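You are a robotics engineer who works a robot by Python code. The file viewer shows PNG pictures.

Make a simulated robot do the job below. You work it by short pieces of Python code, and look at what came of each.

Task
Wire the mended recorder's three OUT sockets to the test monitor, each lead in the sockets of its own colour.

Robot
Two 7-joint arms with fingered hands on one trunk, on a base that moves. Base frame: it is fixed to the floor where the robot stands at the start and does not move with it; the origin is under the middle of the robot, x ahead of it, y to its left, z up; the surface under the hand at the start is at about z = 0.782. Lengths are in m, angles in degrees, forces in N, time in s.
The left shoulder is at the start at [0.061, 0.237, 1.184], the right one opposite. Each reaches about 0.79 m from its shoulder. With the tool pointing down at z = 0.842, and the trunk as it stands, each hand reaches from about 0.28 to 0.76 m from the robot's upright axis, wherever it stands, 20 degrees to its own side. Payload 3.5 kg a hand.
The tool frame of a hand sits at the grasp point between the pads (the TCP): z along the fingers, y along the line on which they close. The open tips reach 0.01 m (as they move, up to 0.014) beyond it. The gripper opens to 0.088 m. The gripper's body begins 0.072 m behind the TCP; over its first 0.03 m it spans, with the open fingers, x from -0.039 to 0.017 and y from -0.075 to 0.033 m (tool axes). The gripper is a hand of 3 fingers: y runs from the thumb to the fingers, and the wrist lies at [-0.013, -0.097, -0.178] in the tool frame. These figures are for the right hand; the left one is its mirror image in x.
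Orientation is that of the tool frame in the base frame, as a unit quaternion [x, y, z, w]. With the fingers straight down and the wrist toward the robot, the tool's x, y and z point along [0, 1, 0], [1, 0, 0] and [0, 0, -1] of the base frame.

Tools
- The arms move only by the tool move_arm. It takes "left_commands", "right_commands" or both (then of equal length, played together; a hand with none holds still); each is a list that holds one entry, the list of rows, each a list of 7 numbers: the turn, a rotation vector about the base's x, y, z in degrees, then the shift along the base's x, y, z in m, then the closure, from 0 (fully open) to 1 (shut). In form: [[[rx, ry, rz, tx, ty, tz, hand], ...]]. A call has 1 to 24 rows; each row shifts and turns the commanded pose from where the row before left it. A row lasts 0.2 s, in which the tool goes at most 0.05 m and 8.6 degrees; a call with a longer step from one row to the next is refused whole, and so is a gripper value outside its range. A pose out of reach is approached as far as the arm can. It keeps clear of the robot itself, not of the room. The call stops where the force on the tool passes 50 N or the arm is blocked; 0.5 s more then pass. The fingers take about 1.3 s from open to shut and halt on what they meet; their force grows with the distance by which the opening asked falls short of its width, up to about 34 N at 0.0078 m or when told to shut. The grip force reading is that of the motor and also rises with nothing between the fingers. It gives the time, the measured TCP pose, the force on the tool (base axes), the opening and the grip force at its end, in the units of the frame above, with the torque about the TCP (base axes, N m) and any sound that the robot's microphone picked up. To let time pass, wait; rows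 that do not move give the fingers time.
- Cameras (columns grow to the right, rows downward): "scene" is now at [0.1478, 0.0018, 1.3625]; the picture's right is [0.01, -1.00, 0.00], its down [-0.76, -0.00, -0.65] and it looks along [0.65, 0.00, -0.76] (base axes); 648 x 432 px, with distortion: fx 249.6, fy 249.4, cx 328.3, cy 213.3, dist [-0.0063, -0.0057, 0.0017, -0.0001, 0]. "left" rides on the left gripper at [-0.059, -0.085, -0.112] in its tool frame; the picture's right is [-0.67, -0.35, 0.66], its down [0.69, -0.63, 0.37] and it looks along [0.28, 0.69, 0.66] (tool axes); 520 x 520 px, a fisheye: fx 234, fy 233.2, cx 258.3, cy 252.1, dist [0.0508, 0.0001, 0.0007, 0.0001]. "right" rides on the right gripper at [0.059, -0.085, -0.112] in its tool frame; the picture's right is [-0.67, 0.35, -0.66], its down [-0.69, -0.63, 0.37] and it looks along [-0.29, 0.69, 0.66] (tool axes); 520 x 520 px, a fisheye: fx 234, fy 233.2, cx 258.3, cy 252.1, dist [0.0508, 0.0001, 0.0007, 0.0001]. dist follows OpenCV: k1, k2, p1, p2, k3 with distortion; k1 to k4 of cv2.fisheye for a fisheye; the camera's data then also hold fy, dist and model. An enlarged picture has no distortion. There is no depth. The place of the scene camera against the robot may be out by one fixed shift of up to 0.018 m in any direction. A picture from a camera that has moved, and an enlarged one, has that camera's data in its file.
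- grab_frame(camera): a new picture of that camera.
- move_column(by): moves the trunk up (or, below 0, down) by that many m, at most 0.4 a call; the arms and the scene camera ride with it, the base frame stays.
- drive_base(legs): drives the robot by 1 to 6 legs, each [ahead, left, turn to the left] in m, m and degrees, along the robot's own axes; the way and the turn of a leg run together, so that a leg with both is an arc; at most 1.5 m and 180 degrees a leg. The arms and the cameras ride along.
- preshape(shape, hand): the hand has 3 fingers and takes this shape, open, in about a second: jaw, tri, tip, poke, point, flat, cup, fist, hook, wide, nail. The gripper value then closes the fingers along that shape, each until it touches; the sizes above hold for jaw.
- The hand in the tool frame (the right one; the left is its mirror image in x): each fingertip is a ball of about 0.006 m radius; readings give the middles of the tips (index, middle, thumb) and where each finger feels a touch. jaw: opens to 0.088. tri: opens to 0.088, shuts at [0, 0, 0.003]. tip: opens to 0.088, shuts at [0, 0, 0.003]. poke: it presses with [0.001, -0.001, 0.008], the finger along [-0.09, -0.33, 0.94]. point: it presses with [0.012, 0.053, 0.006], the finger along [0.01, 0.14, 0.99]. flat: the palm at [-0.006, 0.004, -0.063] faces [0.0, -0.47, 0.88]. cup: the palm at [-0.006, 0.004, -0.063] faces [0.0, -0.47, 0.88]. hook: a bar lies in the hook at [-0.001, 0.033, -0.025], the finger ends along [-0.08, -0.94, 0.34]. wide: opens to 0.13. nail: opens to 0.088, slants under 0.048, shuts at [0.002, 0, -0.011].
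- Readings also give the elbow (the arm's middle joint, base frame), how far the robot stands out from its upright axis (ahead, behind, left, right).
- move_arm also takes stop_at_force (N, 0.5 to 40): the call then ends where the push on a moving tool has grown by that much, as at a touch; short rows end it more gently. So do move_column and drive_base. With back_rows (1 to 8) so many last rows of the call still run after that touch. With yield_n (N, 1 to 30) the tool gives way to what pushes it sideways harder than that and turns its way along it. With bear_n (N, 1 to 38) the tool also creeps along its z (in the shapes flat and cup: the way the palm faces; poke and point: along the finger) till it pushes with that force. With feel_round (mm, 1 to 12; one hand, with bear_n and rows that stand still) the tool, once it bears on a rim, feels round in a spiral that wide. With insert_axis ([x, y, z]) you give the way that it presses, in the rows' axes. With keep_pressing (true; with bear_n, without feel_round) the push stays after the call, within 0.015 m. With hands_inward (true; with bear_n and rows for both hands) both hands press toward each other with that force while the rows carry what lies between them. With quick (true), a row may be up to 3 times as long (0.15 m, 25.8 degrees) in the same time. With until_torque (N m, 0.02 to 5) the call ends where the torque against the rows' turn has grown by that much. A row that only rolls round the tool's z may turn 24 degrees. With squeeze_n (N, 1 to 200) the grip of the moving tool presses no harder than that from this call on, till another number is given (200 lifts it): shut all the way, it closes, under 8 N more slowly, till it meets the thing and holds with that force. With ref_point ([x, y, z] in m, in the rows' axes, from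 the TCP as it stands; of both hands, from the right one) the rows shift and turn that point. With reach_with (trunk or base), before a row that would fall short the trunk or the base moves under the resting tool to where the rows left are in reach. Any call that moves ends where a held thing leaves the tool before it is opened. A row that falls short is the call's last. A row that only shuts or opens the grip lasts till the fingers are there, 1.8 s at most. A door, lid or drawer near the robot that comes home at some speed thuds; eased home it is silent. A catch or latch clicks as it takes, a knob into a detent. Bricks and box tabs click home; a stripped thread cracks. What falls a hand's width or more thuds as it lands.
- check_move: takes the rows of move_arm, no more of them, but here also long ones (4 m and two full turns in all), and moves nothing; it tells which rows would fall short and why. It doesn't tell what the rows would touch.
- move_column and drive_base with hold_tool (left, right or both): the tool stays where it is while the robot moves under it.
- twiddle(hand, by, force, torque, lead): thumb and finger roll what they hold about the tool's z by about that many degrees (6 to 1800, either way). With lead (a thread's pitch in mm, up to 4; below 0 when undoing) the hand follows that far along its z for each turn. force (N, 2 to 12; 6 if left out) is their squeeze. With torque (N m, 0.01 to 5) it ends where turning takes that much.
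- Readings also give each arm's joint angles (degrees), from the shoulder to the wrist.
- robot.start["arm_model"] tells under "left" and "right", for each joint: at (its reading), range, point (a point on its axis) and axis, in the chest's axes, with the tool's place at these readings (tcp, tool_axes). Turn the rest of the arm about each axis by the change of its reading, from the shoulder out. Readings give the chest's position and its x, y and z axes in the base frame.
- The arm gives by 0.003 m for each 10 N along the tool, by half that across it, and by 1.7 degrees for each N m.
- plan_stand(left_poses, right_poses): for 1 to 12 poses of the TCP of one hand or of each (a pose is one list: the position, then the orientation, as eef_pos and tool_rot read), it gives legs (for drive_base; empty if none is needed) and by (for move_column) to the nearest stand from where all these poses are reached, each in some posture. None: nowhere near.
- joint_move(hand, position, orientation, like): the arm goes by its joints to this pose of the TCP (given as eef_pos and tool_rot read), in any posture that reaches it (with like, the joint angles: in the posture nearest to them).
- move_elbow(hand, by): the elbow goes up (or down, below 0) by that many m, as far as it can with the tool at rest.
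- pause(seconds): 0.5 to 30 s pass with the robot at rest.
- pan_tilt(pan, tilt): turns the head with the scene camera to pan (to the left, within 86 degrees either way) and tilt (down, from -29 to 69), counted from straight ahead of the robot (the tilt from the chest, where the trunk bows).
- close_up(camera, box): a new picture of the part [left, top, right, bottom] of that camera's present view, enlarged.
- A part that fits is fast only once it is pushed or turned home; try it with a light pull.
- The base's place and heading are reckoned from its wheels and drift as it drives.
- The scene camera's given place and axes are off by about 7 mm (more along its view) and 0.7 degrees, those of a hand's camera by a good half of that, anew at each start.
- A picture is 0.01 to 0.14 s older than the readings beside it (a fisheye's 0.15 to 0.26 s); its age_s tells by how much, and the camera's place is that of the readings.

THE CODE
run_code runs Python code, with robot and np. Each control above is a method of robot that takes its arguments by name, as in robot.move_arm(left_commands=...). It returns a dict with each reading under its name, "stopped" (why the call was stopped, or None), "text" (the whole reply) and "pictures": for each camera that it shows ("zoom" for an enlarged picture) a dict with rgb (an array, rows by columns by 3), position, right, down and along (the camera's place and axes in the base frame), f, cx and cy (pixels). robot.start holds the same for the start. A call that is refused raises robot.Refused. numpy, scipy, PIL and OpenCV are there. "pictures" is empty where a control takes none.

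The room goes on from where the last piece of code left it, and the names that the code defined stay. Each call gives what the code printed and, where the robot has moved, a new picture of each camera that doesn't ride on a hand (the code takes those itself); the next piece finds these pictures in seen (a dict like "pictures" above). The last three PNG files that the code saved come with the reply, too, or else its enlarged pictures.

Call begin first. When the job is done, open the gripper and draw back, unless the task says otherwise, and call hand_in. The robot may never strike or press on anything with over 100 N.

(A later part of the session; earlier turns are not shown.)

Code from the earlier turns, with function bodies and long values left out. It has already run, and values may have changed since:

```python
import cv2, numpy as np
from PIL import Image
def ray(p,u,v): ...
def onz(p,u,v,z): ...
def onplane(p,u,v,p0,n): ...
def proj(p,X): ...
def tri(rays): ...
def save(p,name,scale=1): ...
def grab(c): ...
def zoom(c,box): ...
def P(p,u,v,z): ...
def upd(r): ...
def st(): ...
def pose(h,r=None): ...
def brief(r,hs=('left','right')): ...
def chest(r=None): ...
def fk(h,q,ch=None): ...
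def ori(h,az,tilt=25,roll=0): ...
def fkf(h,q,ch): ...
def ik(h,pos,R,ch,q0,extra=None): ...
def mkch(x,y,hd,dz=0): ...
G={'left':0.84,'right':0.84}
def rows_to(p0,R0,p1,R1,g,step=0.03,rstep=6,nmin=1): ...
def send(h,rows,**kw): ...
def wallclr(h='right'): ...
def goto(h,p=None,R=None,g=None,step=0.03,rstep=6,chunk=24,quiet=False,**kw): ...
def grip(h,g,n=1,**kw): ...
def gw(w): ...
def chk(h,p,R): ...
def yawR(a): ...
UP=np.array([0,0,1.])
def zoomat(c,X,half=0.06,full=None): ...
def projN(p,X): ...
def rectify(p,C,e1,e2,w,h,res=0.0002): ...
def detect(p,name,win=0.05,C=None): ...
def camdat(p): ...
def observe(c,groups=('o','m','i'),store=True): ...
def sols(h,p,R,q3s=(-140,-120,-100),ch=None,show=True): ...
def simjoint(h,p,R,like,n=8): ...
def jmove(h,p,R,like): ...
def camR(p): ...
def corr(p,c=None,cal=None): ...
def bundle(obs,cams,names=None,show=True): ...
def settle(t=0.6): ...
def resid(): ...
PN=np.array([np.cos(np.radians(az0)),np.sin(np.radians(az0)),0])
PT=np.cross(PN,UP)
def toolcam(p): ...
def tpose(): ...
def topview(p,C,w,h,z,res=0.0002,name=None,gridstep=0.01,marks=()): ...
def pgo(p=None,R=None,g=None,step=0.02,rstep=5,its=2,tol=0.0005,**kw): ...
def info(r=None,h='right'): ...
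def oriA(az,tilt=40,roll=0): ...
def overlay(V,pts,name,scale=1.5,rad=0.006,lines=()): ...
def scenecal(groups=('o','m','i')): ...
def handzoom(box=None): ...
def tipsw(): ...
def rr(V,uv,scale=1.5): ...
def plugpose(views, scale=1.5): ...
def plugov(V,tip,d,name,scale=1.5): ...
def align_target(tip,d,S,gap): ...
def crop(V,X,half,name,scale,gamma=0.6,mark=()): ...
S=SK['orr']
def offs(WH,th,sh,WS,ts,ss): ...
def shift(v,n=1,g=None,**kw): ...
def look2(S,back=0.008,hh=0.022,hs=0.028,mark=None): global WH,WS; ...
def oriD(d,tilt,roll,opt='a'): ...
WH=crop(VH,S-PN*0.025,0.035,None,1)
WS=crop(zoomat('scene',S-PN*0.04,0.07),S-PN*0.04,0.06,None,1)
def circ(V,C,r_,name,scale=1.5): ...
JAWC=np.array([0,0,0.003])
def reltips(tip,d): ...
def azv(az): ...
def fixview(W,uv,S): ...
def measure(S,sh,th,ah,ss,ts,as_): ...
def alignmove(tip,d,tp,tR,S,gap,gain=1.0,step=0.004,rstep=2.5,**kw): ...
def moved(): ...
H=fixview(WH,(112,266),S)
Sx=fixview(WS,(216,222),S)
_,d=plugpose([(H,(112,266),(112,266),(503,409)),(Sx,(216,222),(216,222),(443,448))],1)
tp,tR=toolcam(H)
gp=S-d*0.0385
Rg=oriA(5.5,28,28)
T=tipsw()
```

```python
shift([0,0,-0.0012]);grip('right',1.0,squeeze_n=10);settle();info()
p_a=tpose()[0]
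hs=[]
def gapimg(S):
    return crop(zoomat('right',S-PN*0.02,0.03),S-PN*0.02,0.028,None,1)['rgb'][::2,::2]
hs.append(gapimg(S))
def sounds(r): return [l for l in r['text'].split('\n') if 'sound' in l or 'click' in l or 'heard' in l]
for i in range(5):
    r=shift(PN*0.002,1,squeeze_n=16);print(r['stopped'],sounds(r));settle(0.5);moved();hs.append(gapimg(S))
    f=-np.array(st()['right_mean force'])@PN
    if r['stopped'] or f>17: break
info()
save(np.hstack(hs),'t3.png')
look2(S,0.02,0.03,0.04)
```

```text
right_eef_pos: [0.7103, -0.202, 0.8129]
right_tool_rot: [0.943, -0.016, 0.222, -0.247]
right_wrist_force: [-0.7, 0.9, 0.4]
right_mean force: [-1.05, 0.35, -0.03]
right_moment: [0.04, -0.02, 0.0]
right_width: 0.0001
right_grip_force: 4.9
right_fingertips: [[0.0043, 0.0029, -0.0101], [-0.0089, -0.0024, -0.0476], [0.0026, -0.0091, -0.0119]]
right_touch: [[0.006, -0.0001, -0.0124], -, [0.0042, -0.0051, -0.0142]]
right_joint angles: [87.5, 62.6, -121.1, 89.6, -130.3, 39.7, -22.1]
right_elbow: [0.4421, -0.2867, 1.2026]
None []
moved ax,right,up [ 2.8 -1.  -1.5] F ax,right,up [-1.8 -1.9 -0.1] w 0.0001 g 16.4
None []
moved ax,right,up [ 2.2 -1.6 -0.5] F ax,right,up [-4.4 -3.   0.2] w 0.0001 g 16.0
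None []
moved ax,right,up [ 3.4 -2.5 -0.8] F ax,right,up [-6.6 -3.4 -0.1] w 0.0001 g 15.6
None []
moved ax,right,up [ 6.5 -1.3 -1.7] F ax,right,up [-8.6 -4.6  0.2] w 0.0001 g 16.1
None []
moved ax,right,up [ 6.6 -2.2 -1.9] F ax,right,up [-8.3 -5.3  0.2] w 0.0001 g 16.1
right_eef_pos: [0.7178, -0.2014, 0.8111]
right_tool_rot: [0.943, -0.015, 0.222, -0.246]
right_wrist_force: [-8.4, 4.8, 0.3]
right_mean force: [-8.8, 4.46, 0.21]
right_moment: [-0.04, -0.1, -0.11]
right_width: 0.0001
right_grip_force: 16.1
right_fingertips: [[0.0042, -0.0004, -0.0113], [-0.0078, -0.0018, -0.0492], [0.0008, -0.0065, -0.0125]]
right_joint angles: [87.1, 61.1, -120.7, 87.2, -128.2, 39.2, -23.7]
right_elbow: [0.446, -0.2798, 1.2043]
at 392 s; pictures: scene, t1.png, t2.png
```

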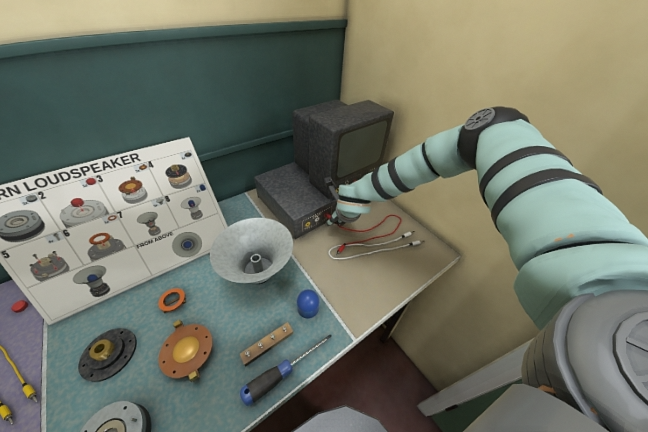

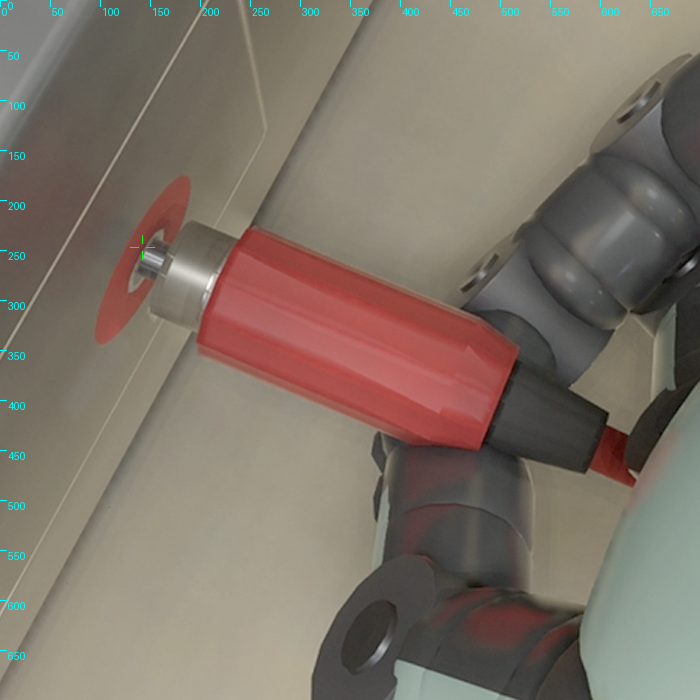

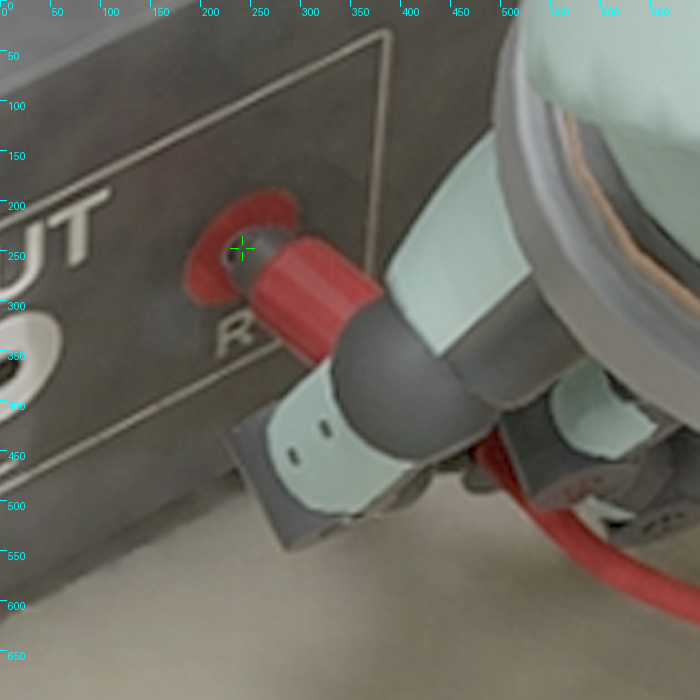

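```python
shift(-PN*0.006,2,squeeze_n=5);shift([0,0,0.002],1,g=gw(0.021));grip('right',gw(0.021));settle();moved()
look2(S,0.02,0.03,0.04)
```

```text
moved ax,right,up [ 3.6 -1.9  0.6] F ax,right,up [0.  0.6 0.7] w 0.0219 g 0.1
at 395 s; pictures: scene, t1.png, t2.png
```

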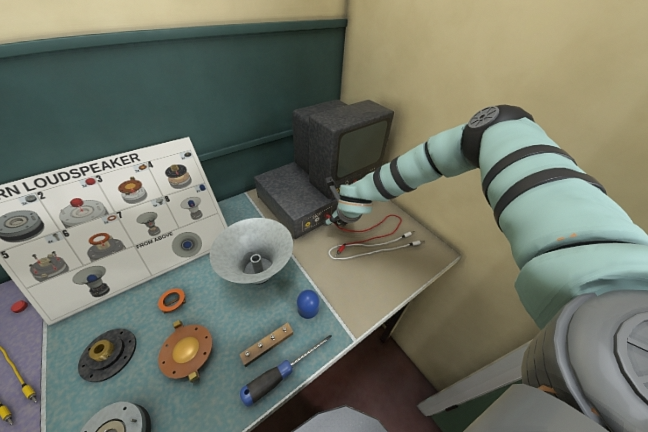

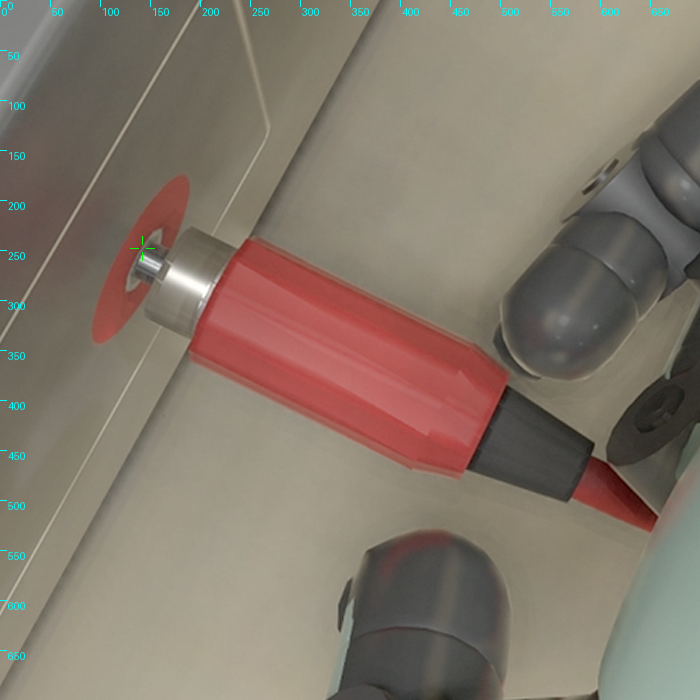

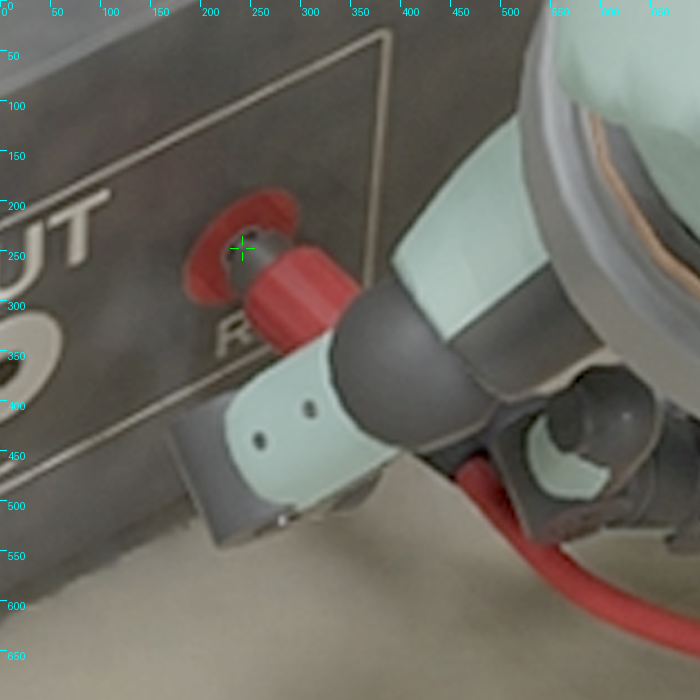

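```python
NAILV=np.array([0.0035,-0.002,-0.009])
def handpose_fix(sh,S):
    H=fixview(WH,sh,S);tp,tR=toolcam(H)
    o,dd=rr(H,sh,1);p2=np.array(st()['right_eef_pos'])
    return tp+dd*((p2-tp)@dd)*0.4,tR
def touchoff(n=4):
    out=[]
    for i in range(n):
        r=settle(0.5);t=r.get('right_touch');f=r['right_fingertips']
        try: out.append([np.array(t[0],float)-f[0],np.array(t[2],float)-f[2]])
        except Exception as e: pass
    if not out: print('no touch',r.get('right_touch'));return None
    o=np.mean(out,0);R=pose('right')[1];w=R.apply(o)@np.array([PN,PT,UP]).T
    th=R.inv().apply(PN);up_t=np.cross([0,1,0],th);up_t*=np.sign(R.apply(up_t)[2])
    print('touch-centre (tool) mm',(o*1000).round(1).tolist(),'axial',(o@th*1000).round(1),'perp up',(o@up_t*1000).round(1),r['right_fingertips'],'F',(np.array(r['right_mean force'])@np.array([PN,PT,UP]).T).round(1));return o
tp,tR=handpose_fix((143,260),S)
gp=S-PN*0.0325-UP*0.0003
dv=gp-tR.apply(NAILV)-tp;print(dv@np.array([PN,PT,UP]).T*1000)
shift(dv,2);grip('right',1.0,squeeze_n=5);touchoff(3)
look2(S,0.02,0.03,0.04)
```

```text
[0.2398 2.7522 0.9292]
touch-centre (tool) mm [[0.8, -4.4, 0.5], [2.1, 3.8, 0.9]] axial [1.  2.3] perp up [-0.1  0.2] [[0.0026, 0.0059, -0.0094], [-0.0074, -0.0029, -0.0467], [0.0015, -0.0118, -0.0119]] F [-1.4 -0.1  0.3]
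at 399 s; pictures: scene, t1.png, t2.png
```

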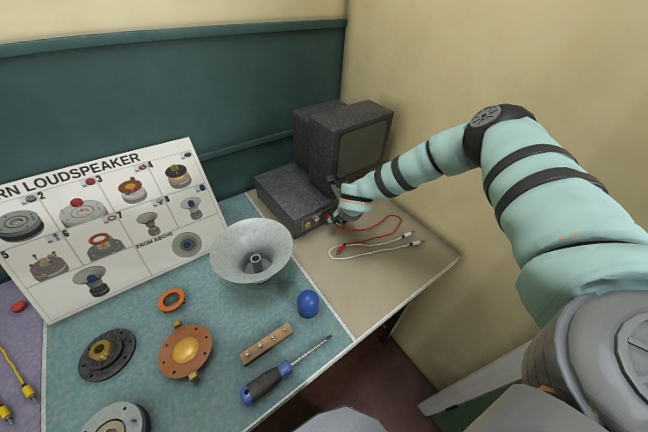

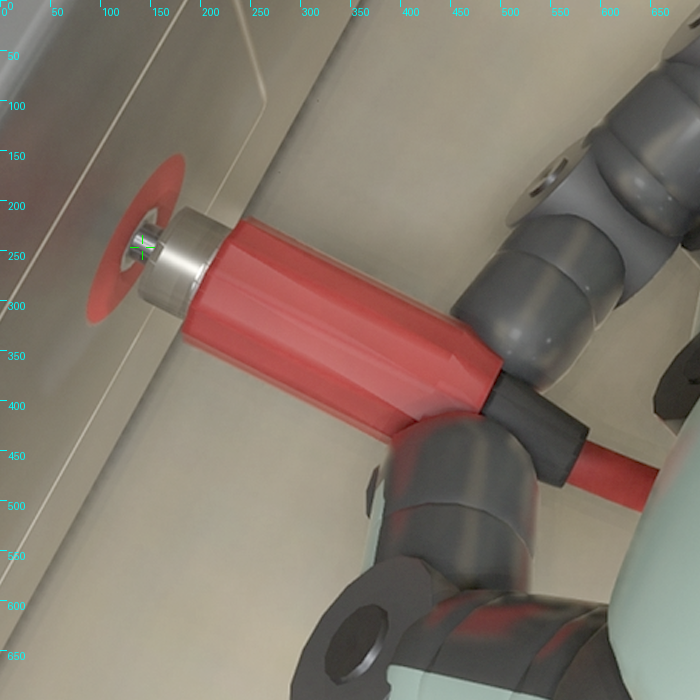

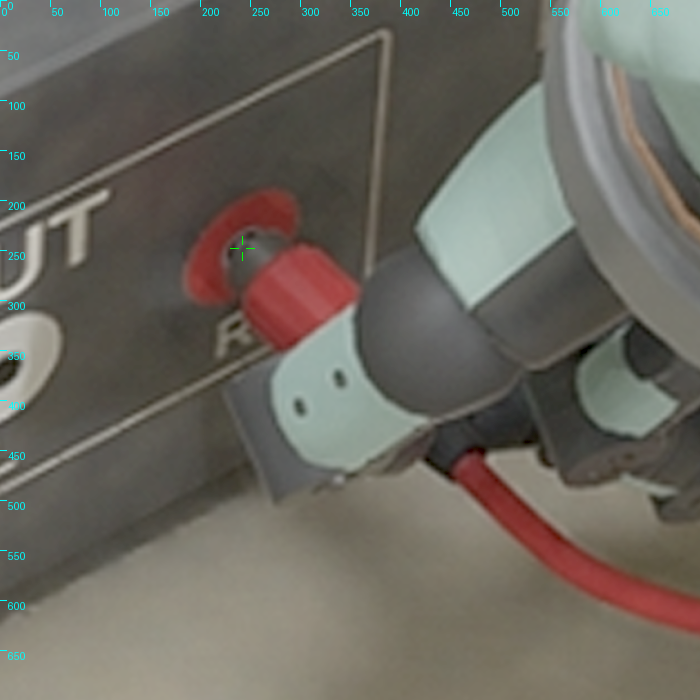

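```python
p_a=tpose()[0]
def pushhome(S,n=6,fmax=19,sq=16,step=0.002):
    hs=[gapimg(S)]
    for i in range(n):
        r=shift(PN*step,1,squeeze_n=sq);snd=sounds(r);settle(0.5);print(r['stopped'],snd,sounds(st()),end=' ');moved();hs.append(gapimg(S))
        f=-np.array(st()['right_mean force'])@PN
        if r['stopped'] or f>fmax or st()['right_width']<0.0005: break
    save(np.hstack([h[60:290,20:280] for h in hs]),'t3.png')
pushhome(S);info()
look2(S,0.02,0.03,0.04)
Image.open('t3.png').save('t4.png')
```

```text
None [] [] moved ax,right,up [ 1.  -1.9 -1.2] F ax,right,up [-5.   0.1  0.2] w 0.003 g 16.3
None [] [] moved ax,right,up [ 1.3 -1.9 -1. ] F ax,right,up [-7.9  0.6 -0.1] w 0.0029 g 16.3
None [] [] moved ax,right,up [ 3.7 -1.  -1.2] F ax,right,up [-8.9  0.2  0.3] w 0.003 g 16.2
None ['heard: snap'] [] moved ax,right,up [ 4.6 -1.4 -1.4] F ax,right,up [-9.3  0.2 -0.1] w 0.003 g 16.1
None [] [] moved ax,right,up [ 4.4 -0.8 -1.8] F ax,right,up [-14.2   0.2   0.3] w 0.0032 g 15.9
None [] [] moved ax,right,up [ 4.6 -0.  -1.5] F ax,right,up [-16.9  -0.9   0.3] w 0.0036 g 15.6
right_eef_pos: [0.7216, -0.2052, 0.8153]
right_tool_rot: [0.943, -0.017, 0.222, -0.246]
right_wrist_force: [-17.0, -0.9, -0.8]
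right_mean force: [-16.91, -0.72, 0.32]
right_moment: [-0.01, -0.17, -0.1]
right_width: 0.0036
right_grip_force: 15.6
right_fingertips: [[0.0027, 0.0052, -0.0115], [-0.0069, -0.0024, -0.0489], [0.0003, -0.0112, -0.0126]]
right_touch: [[0.0042, 0.0026, -0.0086], -, [0.0018, -0.0065, -0.0105]]
right_joint angles: [87.4, 61.0, -120.6, 85.9, -125.6, 39.1, -26.3]
right_elbow: [0.4432, -0.2814, 1.2004]
at 405 s; pictures: scene, t1.png, t2.png, t4.png
```

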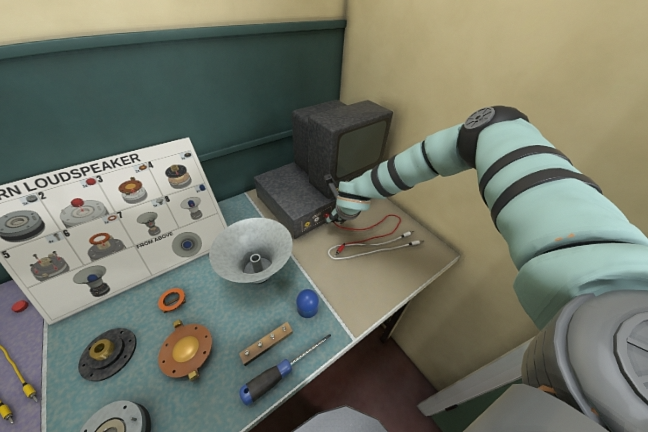

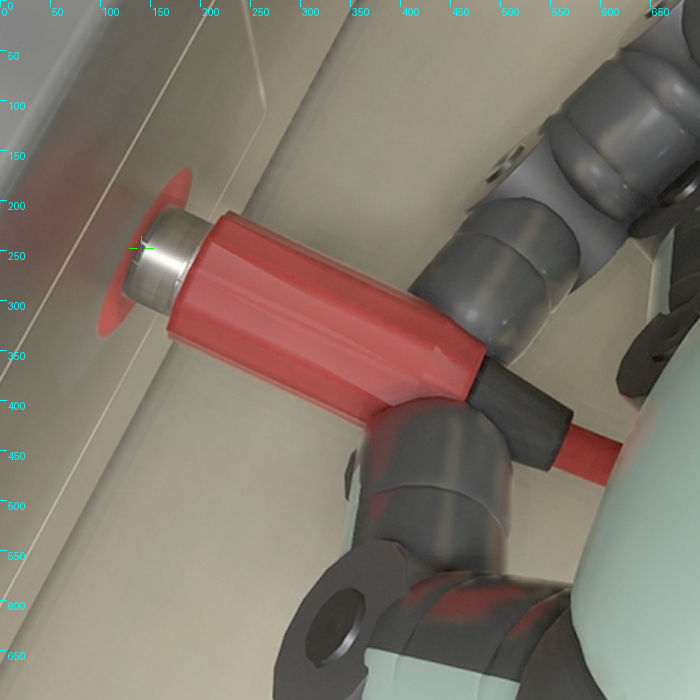

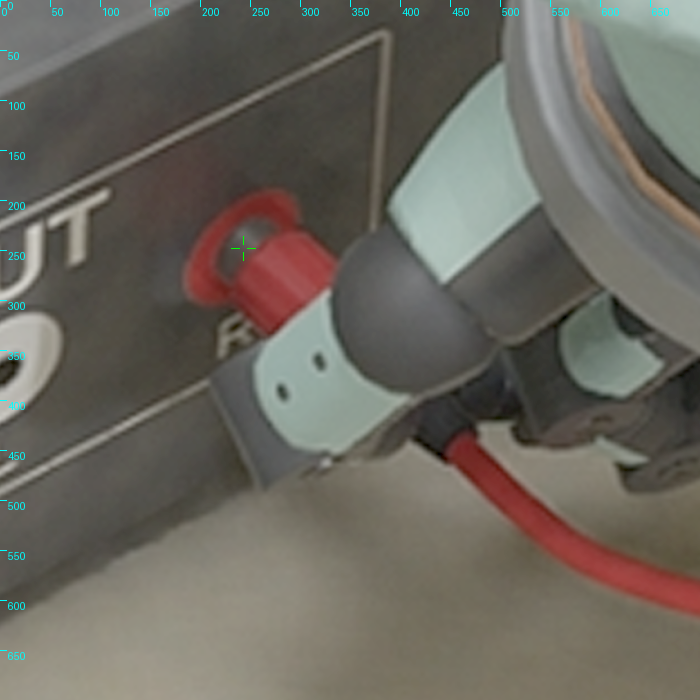

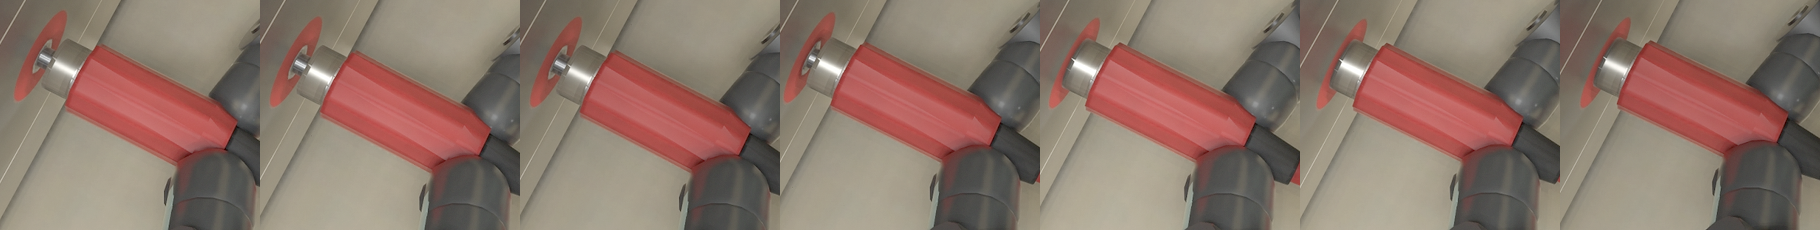

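```python
shift(-PN*0.007,2,squeeze_n=5);shift([0,0,0.002],1,g=gw(0.021));grip('right',gw(0.021));settle();moved()
upv=pose('right')[1].apply([0,0,-1])
shift(upv*0.03-PN*0.005,3);shift([-0.03,0,0.03],3);settle();moved()
VS=zoomat('scene',[0.66,-0.25,0.80],0.18);save(VS,'t1.png',1.5)
V=zoomat('right',[0.63,-0.20,0.788],0.07);topview(V,[0.63,-0.20],0.13,0.11,0.7885,res=0.00016,name='t2.png')
```

```text
moved ax,right,up [ 4.7 -2.5 -1.3] F ax,right,up [ 0.2  0.2 -0.2] w 0.0221 g 0.0
moved ax,right,up [-44.5   8.3  54.2] F ax,right,up [-0.2 -0.2 -0.3] w 0.0221 g 0.0
at 411 s; pictures: scene, t1.png, t2.png
```

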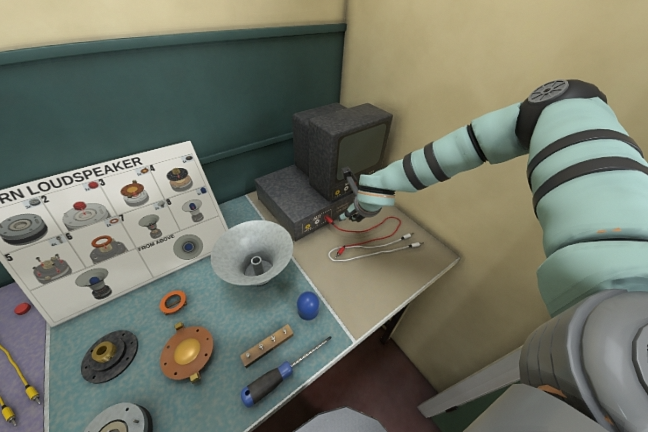

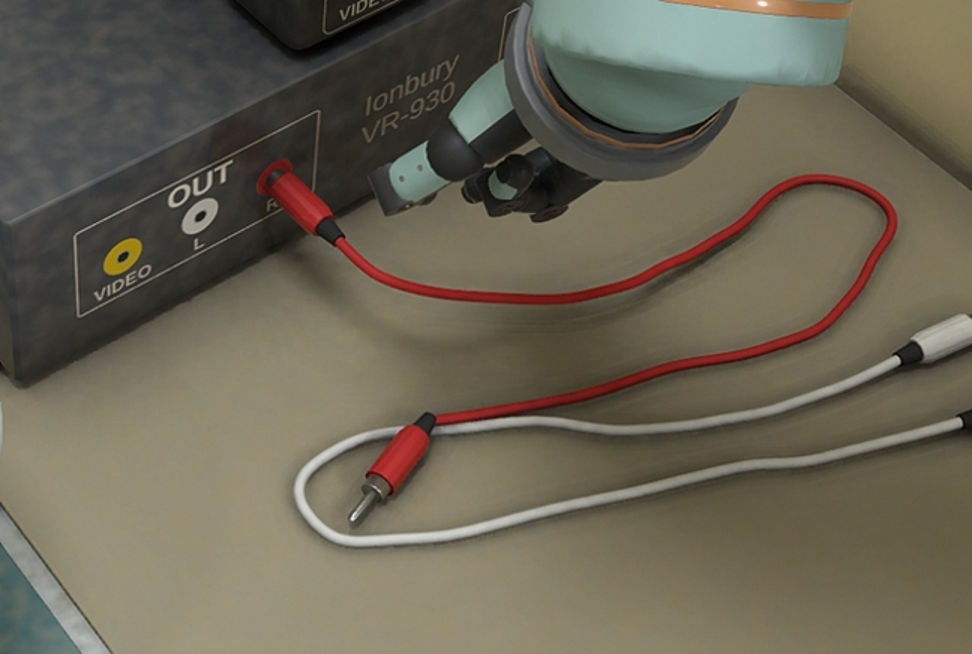

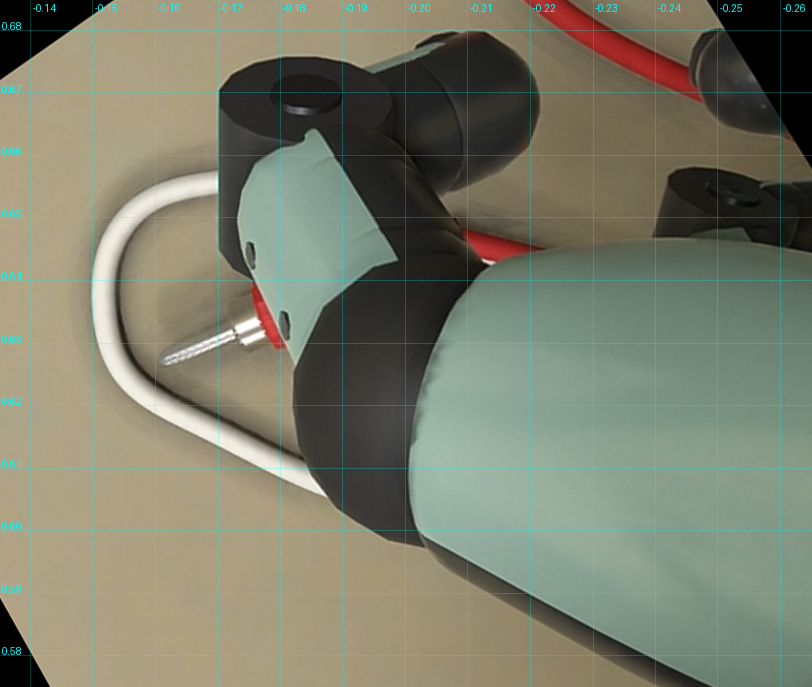

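```python
scenecal()
topview(zoomat('scene',[0.62,-0.28,0.785],0.2),[0.59,-0.29],0.42,0.33,0.785,res=0.0004,gridstep=0.05,name='t1.png')
for p,az in [([.637,-.19,.791],112),([.63,-.2,.82],90),([.62,-.2,.82],65),([.60,-.2,.82],40),([.57,-.19,.82],15),([.555,-.19,.791],-5)]:
    o=sols('right',p,oriA(az,0,0),q3s=(-140,-120,-100),show=False)
    print(az,[(np.round(q[2:]).astype(int).tolist(),pts[3][:2].round(2).tolist()) for q,pts in o if q[4]<-60])
print('b pick');sols('right',[.555,-.19,.779],ori('right',15,28,2),q3s=(-140,-120))
print('b mon');sols('right',[.745,-.315,.89],ori('right',5.5,28,28),q3s=(-140,-120))
```

```text
scene ['oy', 'ow', 'my', 'mw']
scene cal [-3.4511  0.1898  6.4371] [ 0.1016 -0.1275  0.653 ] res 0.16227307391392112
112 [([-113, 96, -162, 13, -105], [0.39, -0.33]), ([-100, 97, -146, 17, -129], [0.37, -0.34])]
90 [([-95, 107, -162, 40, -108], [0.36, -0.35])]
65 []
40 [([-140, 112, -157, 67, -47], [0.46, -0.25]), ([-124, 112, -162, 77, -61], [0.44, -0.29])]
15 [([-140, 111, -139, 75, -34], [0.48, -0.22]), ([-120, 112, -152, 92, -49], [0.45, -0.28]), ([-104, 112, -162, 103, -61], [0.43, -0.3])]
-5 [([-140, 104, -123, 73, -24], [0.5, -0.2]), ([-120, 104, -140, 93, -37], [0.47, -0.26]), ([-100, 104, -156, 109, -50], [0.43, -0.29])]
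b pick
     [  85   70 -140   94   24   36  -24] elb [ 0.402 -0.324  1.211]
     [  75   75 -124   95 -160  -32 -170] elb [ 0.374 -0.344  1.195]
     [  87   68 -145   94 -131  -38  170] elb [ 0.412 -0.316  1.215]
     [  72   77 -120   95   -1   31   -3] elb [ 0.367 -0.348  1.19 ]
b mon
     [  97   61 -140   61  -17   40   26] elb [ 0.447 -0.276  1.247]
     [  91   65 -123   62  162  -42 -120] elb [ 0.431 -0.296  1.23 ]
     [  89   66 -120   62  -43   43   39] elb [ 0.429 -0.299  1.226]
at 411 s; pictures: t1.png
```

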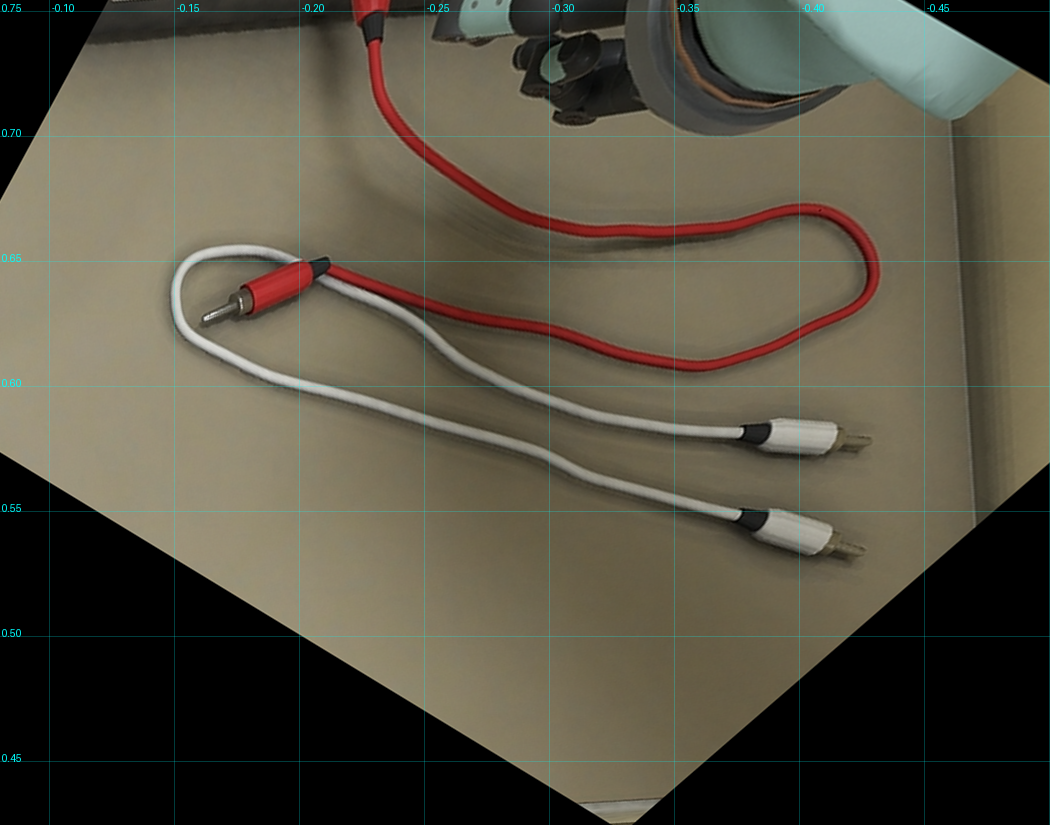

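```python
goto('right',[0.64,-0.16,1.02],oriA(15,25,30),chunk=3)
q1=simjoint('right',[0.62,-0.13,1.00],yawR(15),[111.8,88.7,-116.8,126.4,72.9,-46.2,75.5],n=12)
```

```text
right at [ 0.6391 -0.16    1.0211] err [-0.0009  0.      0.0011] 0.11 F [0.0, 1.0, 0.6] w 0.0221 g 0.1 elb [0.3348, -0.3341, 1.3185] q [120.7, 87.3, -123.3, 119.5, -113.8, 62.2, -54.3]
target [ 112.   89. -117.  125.   76.  -42.   67.] 0.0 0.0
 tcp [ 0.636 -0.161  1.022] cam [ 0.638 -0.149  1.174] wr [ 0.549 -0.178  1.205] elb [ 0.336 -0.333  1.318]
 tcp [ 0.627 -0.118  1.025] cam [ 0.639 -0.157  1.172] wr [ 0.547 -0.177  1.202] elb [ 0.336 -0.333  1.317]
 tcp [ 0.626 -0.083  1.038] cam [ 0.637 -0.167  1.164] wr [ 0.546 -0.175  1.2  ] elb [ 0.336 -0.334  1.315]
 tcp [ 0.633 -0.059  1.056] cam [ 0.631 -0.178  1.151] wr [ 0.544 -0.175  1.197] elb [ 0.336 -0.335  1.313]
 tcp [ 0.645 -0.047  1.073] cam [ 0.619 -0.185  1.134] wr [ 0.542 -0.174  1.195] elb [ 0.336 -0.336  1.312]
 tcp [ 0.66  -0.048  1.086] cam [ 0.602 -0.185  1.116] wr [ 0.541 -0.173  1.192] elb [ 0.336 -0.336  1.31 ]
 tcp [ 0.674 -0.058  1.089] cam [ 0.581 -0.179  1.101] wr [ 0.539 -0.172  1.19 ] elb [ 0.336 -0.337  1.308]
 tcp [ 0.683 -0.075  1.083] cam [ 0.56  -0.165  1.092] wr [ 0.537 -0.171  1.187] elb [ 0.336 -0.338  1.306]
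 tcp [ 0.683 -0.094  1.068] cam [ 0.542 -0.147  1.09 ] wr [ 0.535 -0.17   1.185] elb [ 0.336 -0.339  1.305]
 tcp [ 0.673 -0.111  1.047] cam [ 0.529 -0.127  1.094] wr [ 0.534 -0.169  1.183] elb [ 0.336 -0.339  1.303]
 tcp [ 0.652 -0.124  1.022] cam [ 0.523 -0.109  1.102] wr [ 0.532 -0.168  1.18 ] elb [ 0.336 -0.34   1.301]
 tcp [ 0.62 -0.13  1.  ] cam [ 0.523 -0.095  1.112] wr [ 0.53  -0.168  1.178] elb [ 0.336 -0.341  1.3  ]
at 413 s; pictures: scene
```

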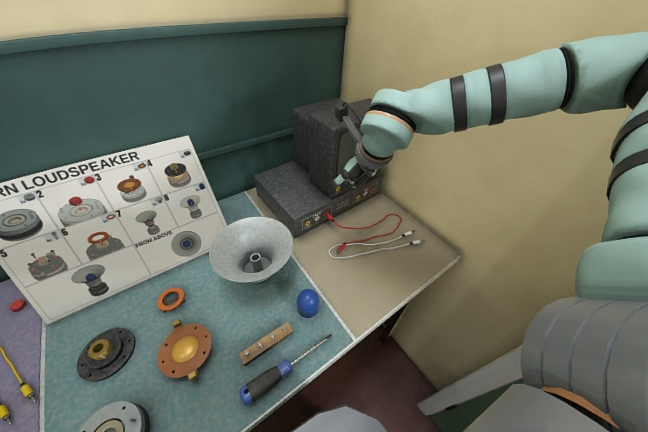

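```python
jmove('right',[0.62,-0.13,1.00],yawR(15),q1)
r=upd(robot.preshape(shape='jaw',hand='right'));G['right']=0
grip('right',gw(0.036))
chk('right',[0.637,-0.186,0.83],oriA(114,0,0))
goto('right',[0.637,-0.186,0.84],oriA(114,0,0),chunk=3);settle()
V=zoomat('right',[0.637,-0.186,0.788],0.05);topview(V,[0.635,-0.185],0.10,0.09,0.7885,res=0.000125,name='t1.png')
```

```text
t 416.7 stopped None
right [0.6193, -0.1302, 1.001] [0.608, 0.794, -0.001, 0.0] F [0.1, -0.8, 0.2] M [-0.01, -0.03, -0.03] w 0.0221 g 0.1 elb [0.3297, -0.342, 1.2944] q [110.2, 89.9, -114.1, 125.6, 77.2, -44.0, 65.6]
every row is in reach
right fingertips at the last pose, as now bent (base frame): [[0.658, -0.172, 0.826], [0.663, -0.185, 0.827], [0.615, -0.197, 0.827]]
right at [ 0.6377 -0.1861  0.8399] err [ 0.0007 -0.0001 -0.0001] 0.32 F [0.2, -0.4, 0.2] w 0.0362 g 0.1 elb [0.3728, -0.3413, 1.2161] q [83.1, 80.0, -113.3, 104.9, 52.5, -15.0, 54.4]
at 422 s; pictures: scene, t1.png
```

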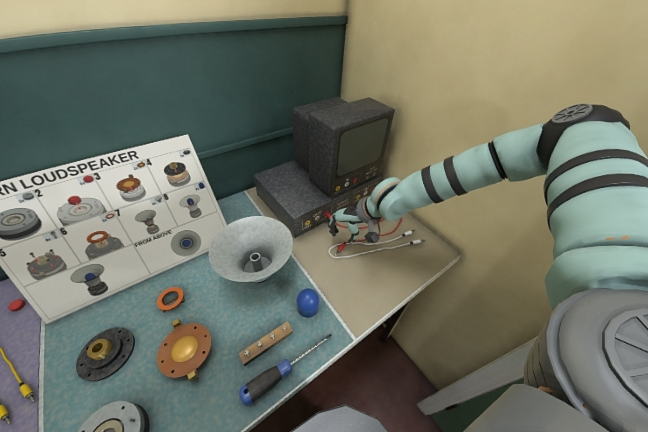

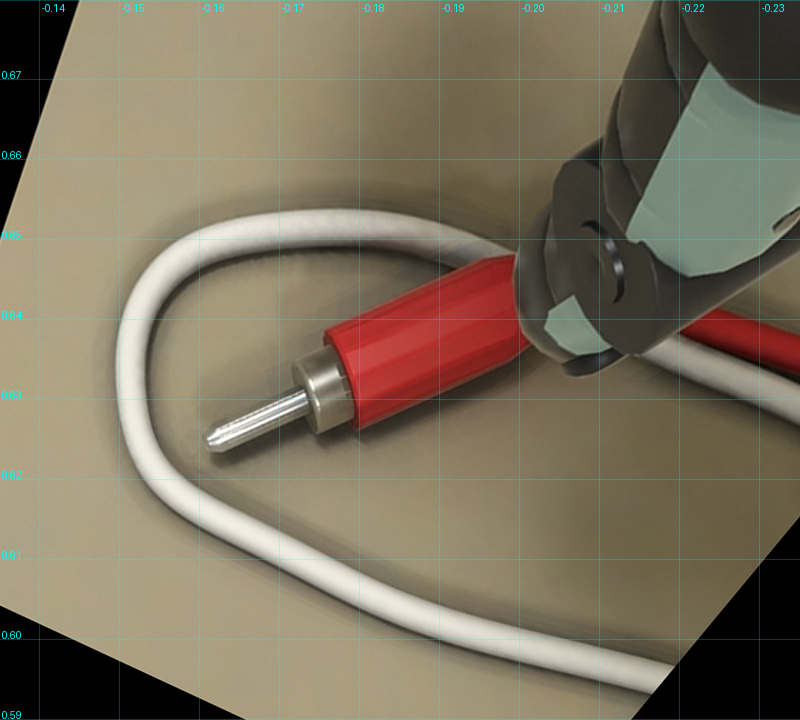

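```python
ptip=np.array([0.6245,-0.1607,0.788]);pd=azv(115);gp=ptip-pd*0.0265;Rg=oriA(115,0,0)
pgo(gp+[0,0,0.012]-Rg.apply(JAWC),Rg,g=gw(0.024),step=0.01,tol=0.001)
r=shift([0,0,-0.012],10,stop_at_force=2);print(r['stopped']);shift([0,0,0.0007]);settle();print(tipsw(),st().get('right_touch'))
grip('right',1.0,squeeze_n=3);info()
side=Rg.apply([0,-1,0])
shift(side*0.011,4);settle();a0=handzoom()
grip('right',gw(0.022));shift([0,0,0.004]);settle();a1=handzoom()
save(np.hstack([a0['rgb'],a1['rgb']]),'t2.png')
V=zoomat('right',[0.63,-0.186,0.788],0.05);topview(V,[0.635,-0.185],0.10,0.09,0.7885,res=0.000125,name='t1.png')
```

```text
at [ 0.636  -0.1845  0.8025] err mm [ 0.3  0.2 -0.5] 0.11 F [0.12, -0.38, -0.31] w 0.024 g 0.1 elb [0.3763, -0.3415, 1.1864] q [73.3, 76.6, -106.3, 100.7, 45.1, -14.5, 57.1]
stopped in row 9 (right hand): the force on the tool changed by as much as was asked; the commanded pose now lies on the row's line, as far along as the tool got
[[ 0.648  -0.1729  0.7924]
 [ 0.6563 -0.1852  0.7936]
 [ 0.6185 -0.1929  0.7936]] None
right_eef_pos: [0.6348, -0.1847, 0.7959]
right_tool_rot: [0.537, 0.843, 0.0, 0.001]
right_wrist_force: [0.8, 1.1, 0.4]
right_mean force: [0.12, 0.18, 0.54]
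right_moment: [0.0, 0.03, 0.02]
right_width: 0.0088
right_grip_force: 2.7
right_fingertips: [[0.0051, 0.0079, 0.0027], [-0.0092, 0.0087, 0.0027], [0.0002, -0.0104, 0.0023]]
right_touch: [[0.005, 0.0041, 0.006], -, [0.0004, -0.0067, 0.0049]]
right_joint angles: [71.3, 76.1, -104.8, 100.0, 43.8, -14.6, 57.6]
right_elbow: [0.3761, -0.3413, 1.1777]
at 435 s; pictures: scene, t2.png, t1.png
```

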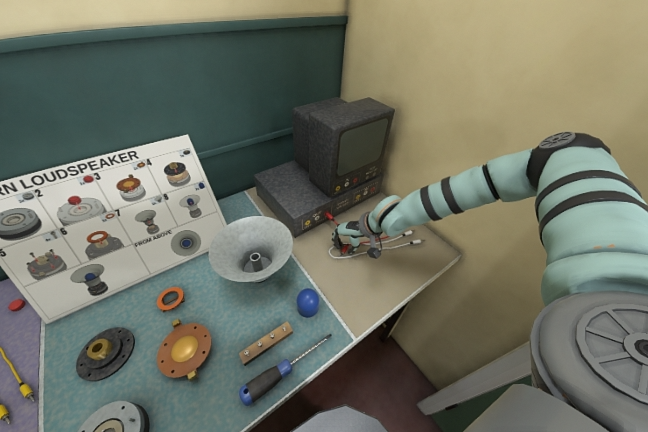

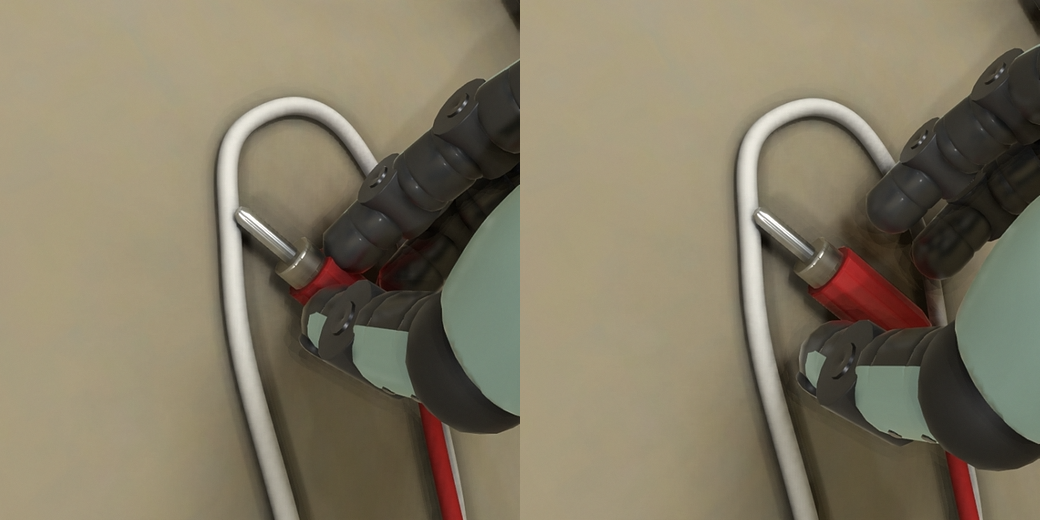

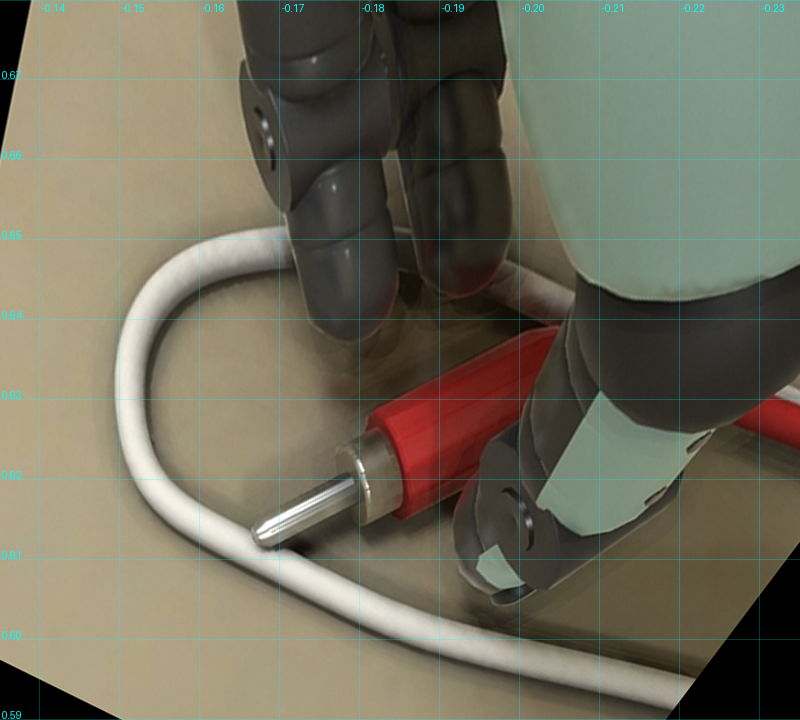

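```python
ptip=np.array([0.6122,-0.1665,0.788]);pd=azv(117);Rg=oriA(117,0,0);gp=ptip-pd*0.0235+Rg.apply([0,-0.002,0])
pgo(gp+[0,0,0.008]-Rg.apply(JAWC),Rg,step=0.005,its=1)
r=shift([0,0,-0.011],10,stop_at_force=2.5);print(r['stopped']);settle();print(tipsw(),st().get('right_touch'),st()['right_mean force'])
a0=handzoom()
shift(Rg.apply([0,0.001,0]),1,g=1.0,squeeze_n=5);grip('right',1.0);info();a1=handzoom()
shift([0,0,0.02],4);settle();info();a2=handzoom()
save(np.hstack([h['rgb'][100:450,150:520] for h in (a0,a1,a2)]),'t1.png')
```

```text
at [ 0.6211 -0.189   0.7977] err mm [ 0.  -0.7 -1.3] 0.13 F [0.31, 0.0, -0.2] w 0.0233 g 0.2 elb [0.3669, -0.3466, 1.1833] q [71.4, 78.1, -106.0, 101.9, 43.1, -12.7, 55.3]
stopped in row 6 (right hand): the force on the tool changed by as much as was asked; the commanded pose now lies on the row's line, as far along as the tool got
[[ 0.6347 -0.1778  0.7925]
 [ 0.6411 -0.1903  0.7921]
 [ 0.6071 -0.198   0.7919]] None [-0.48, -0.05, 2.99]
right_eef_pos: [0.6221, -0.1882, 0.7942]
right_tool_rot: [0.523, 0.852, 0.0, 0.0]
right_wrist_force: [1.1, -0.3, 1.1]
right_mean force: [0.11, 0.36, 1.12]
right_moment: [-0.03, 0.02, 0.0]
right_width: 0.0073
right_grip_force: 3.6
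right_fingertips: [[0.005, 0.0095, 0.0032], [-0.0096, 0.0096, 0.003], [-0.0004, -0.01, 0.002]]
right_touch: [[0.0043, 0.005, 0.0033], [-0.0087, 0.0038, 0.0052], [0.0, -0.0057, 0.0055]]
right_joint angles: [70.8, 77.6, -105.5, 101.4, 42.9, -12.8, 55.4]
right_elbow: [0.3684, -0.3479, 1.183]
right_eef_pos: [0.6218, -0.1889, 0.8134]
right_tool_rot: [0.523, 0.852, 0.0, 0.0]
right_wrist_force: [0.5, -0.9, 0.0]
right_mean force: [0.06, 0.35, -0.1]
right_moment: [0.03, 0.02, 0.0]
right_width: 0.0072
right_grip_force: 3.8
right_fingertips: [[0.005, 0.0095, 0.0032], [-0.0088, 0.0082, 0.0034], [-0.0004, -0.01, 0.002]]
right_touch: [[0.0041, 0.0053, 0.0039], [-0.0085, 0.0035, 0.0055], [0.0002, -0.0065, 0.0044]]
right_joint angles: [75.5, 79.5, -108.8, 103.9, 46.1, -13.0, 54.0]
right_elbow: [0.3646, -0.3471, 1.1963]
at 442 s; pictures: scene, t1.png
```

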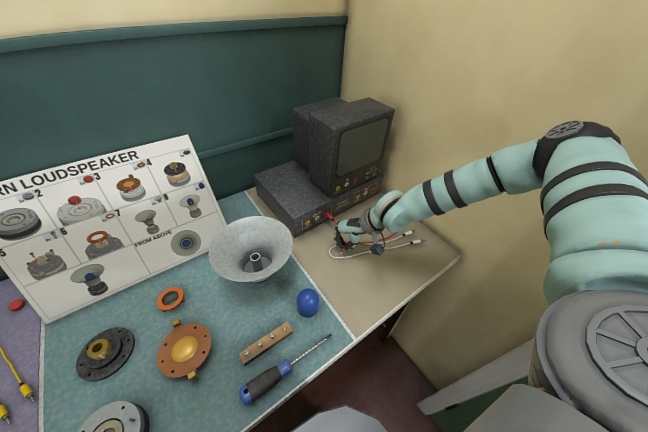

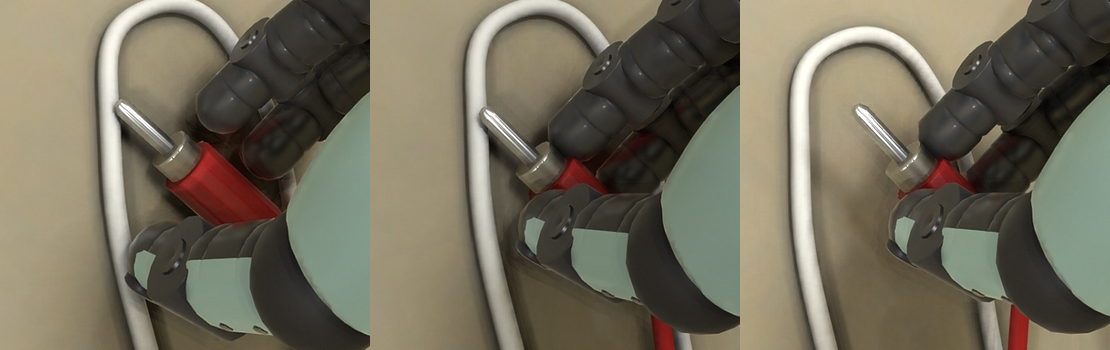

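```python
pgo([0.55,-0.20,0.806],oriA(100,0,0),step=0.008,rstep=3,its=1)
chk('right',[0.55,-0.20,0.798],oriA(25,0,0))
pgo([0.55,-0.20,0.798],oriA(25,0,0),step=0.008,rstep=4,its=1);a0=handzoom()
r=shift([0,0,-0.006],4,stop_at_force=2);print(r['stopped'])
grip('right',gw(0.024));shift([0,0,0.05],3);settle();a1=handzoom()
save(np.hstack([a0['rgb'],a1['rgb']]),'t2.png')
def overview(name='t1.png',C=(0.60,-0.28),w=0.42,h=0.36):
    topview(zoomat('scene',[C[0],C[1],0.785],0.25),C,w,h,0.785,res=0.0004,gridstep=0.05,name=name)
overview()
```

```text
STOPPED stopped in row 10 (right hand): the held thing left the tool; the commanded pose is now the measured one
at [ 0.5562 -0.1995  0.8074] err mm [6.2 0.5 1.4] 1.61 F [0.01, -0.09, 0.06] w 0.0 g 4.3 elb [0.2994, -0.3745, 1.1772] q [49.9, 88.2, -85.3, 119.7, 26.5, -33.6, 85.5]
every row is in reach
right fingertips at the last pose, as now bent (base frame): [[0.556, -0.2, 0.796], [0.542, -0.204, 0.796], [0.549, -0.196, 0.797]]
at [ 0.5508 -0.1972  0.8011] err mm [0.8 2.8 3.1] 0.4 F [1.73, 0.37, 11.45] w 0.0 g 4.9 elb [0.3549, -0.337, 1.0916] q [46.2, 67.8, -71.6, 119.6, 70.5, -116.6, 170.9]
stopped in row 3 (right hand): the force on the tool changed by as much as was asked; the commanded pose now lies on the row's line, as far along as the tool got
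at 454 s; pictures: scene, t2.png, t1.png
```

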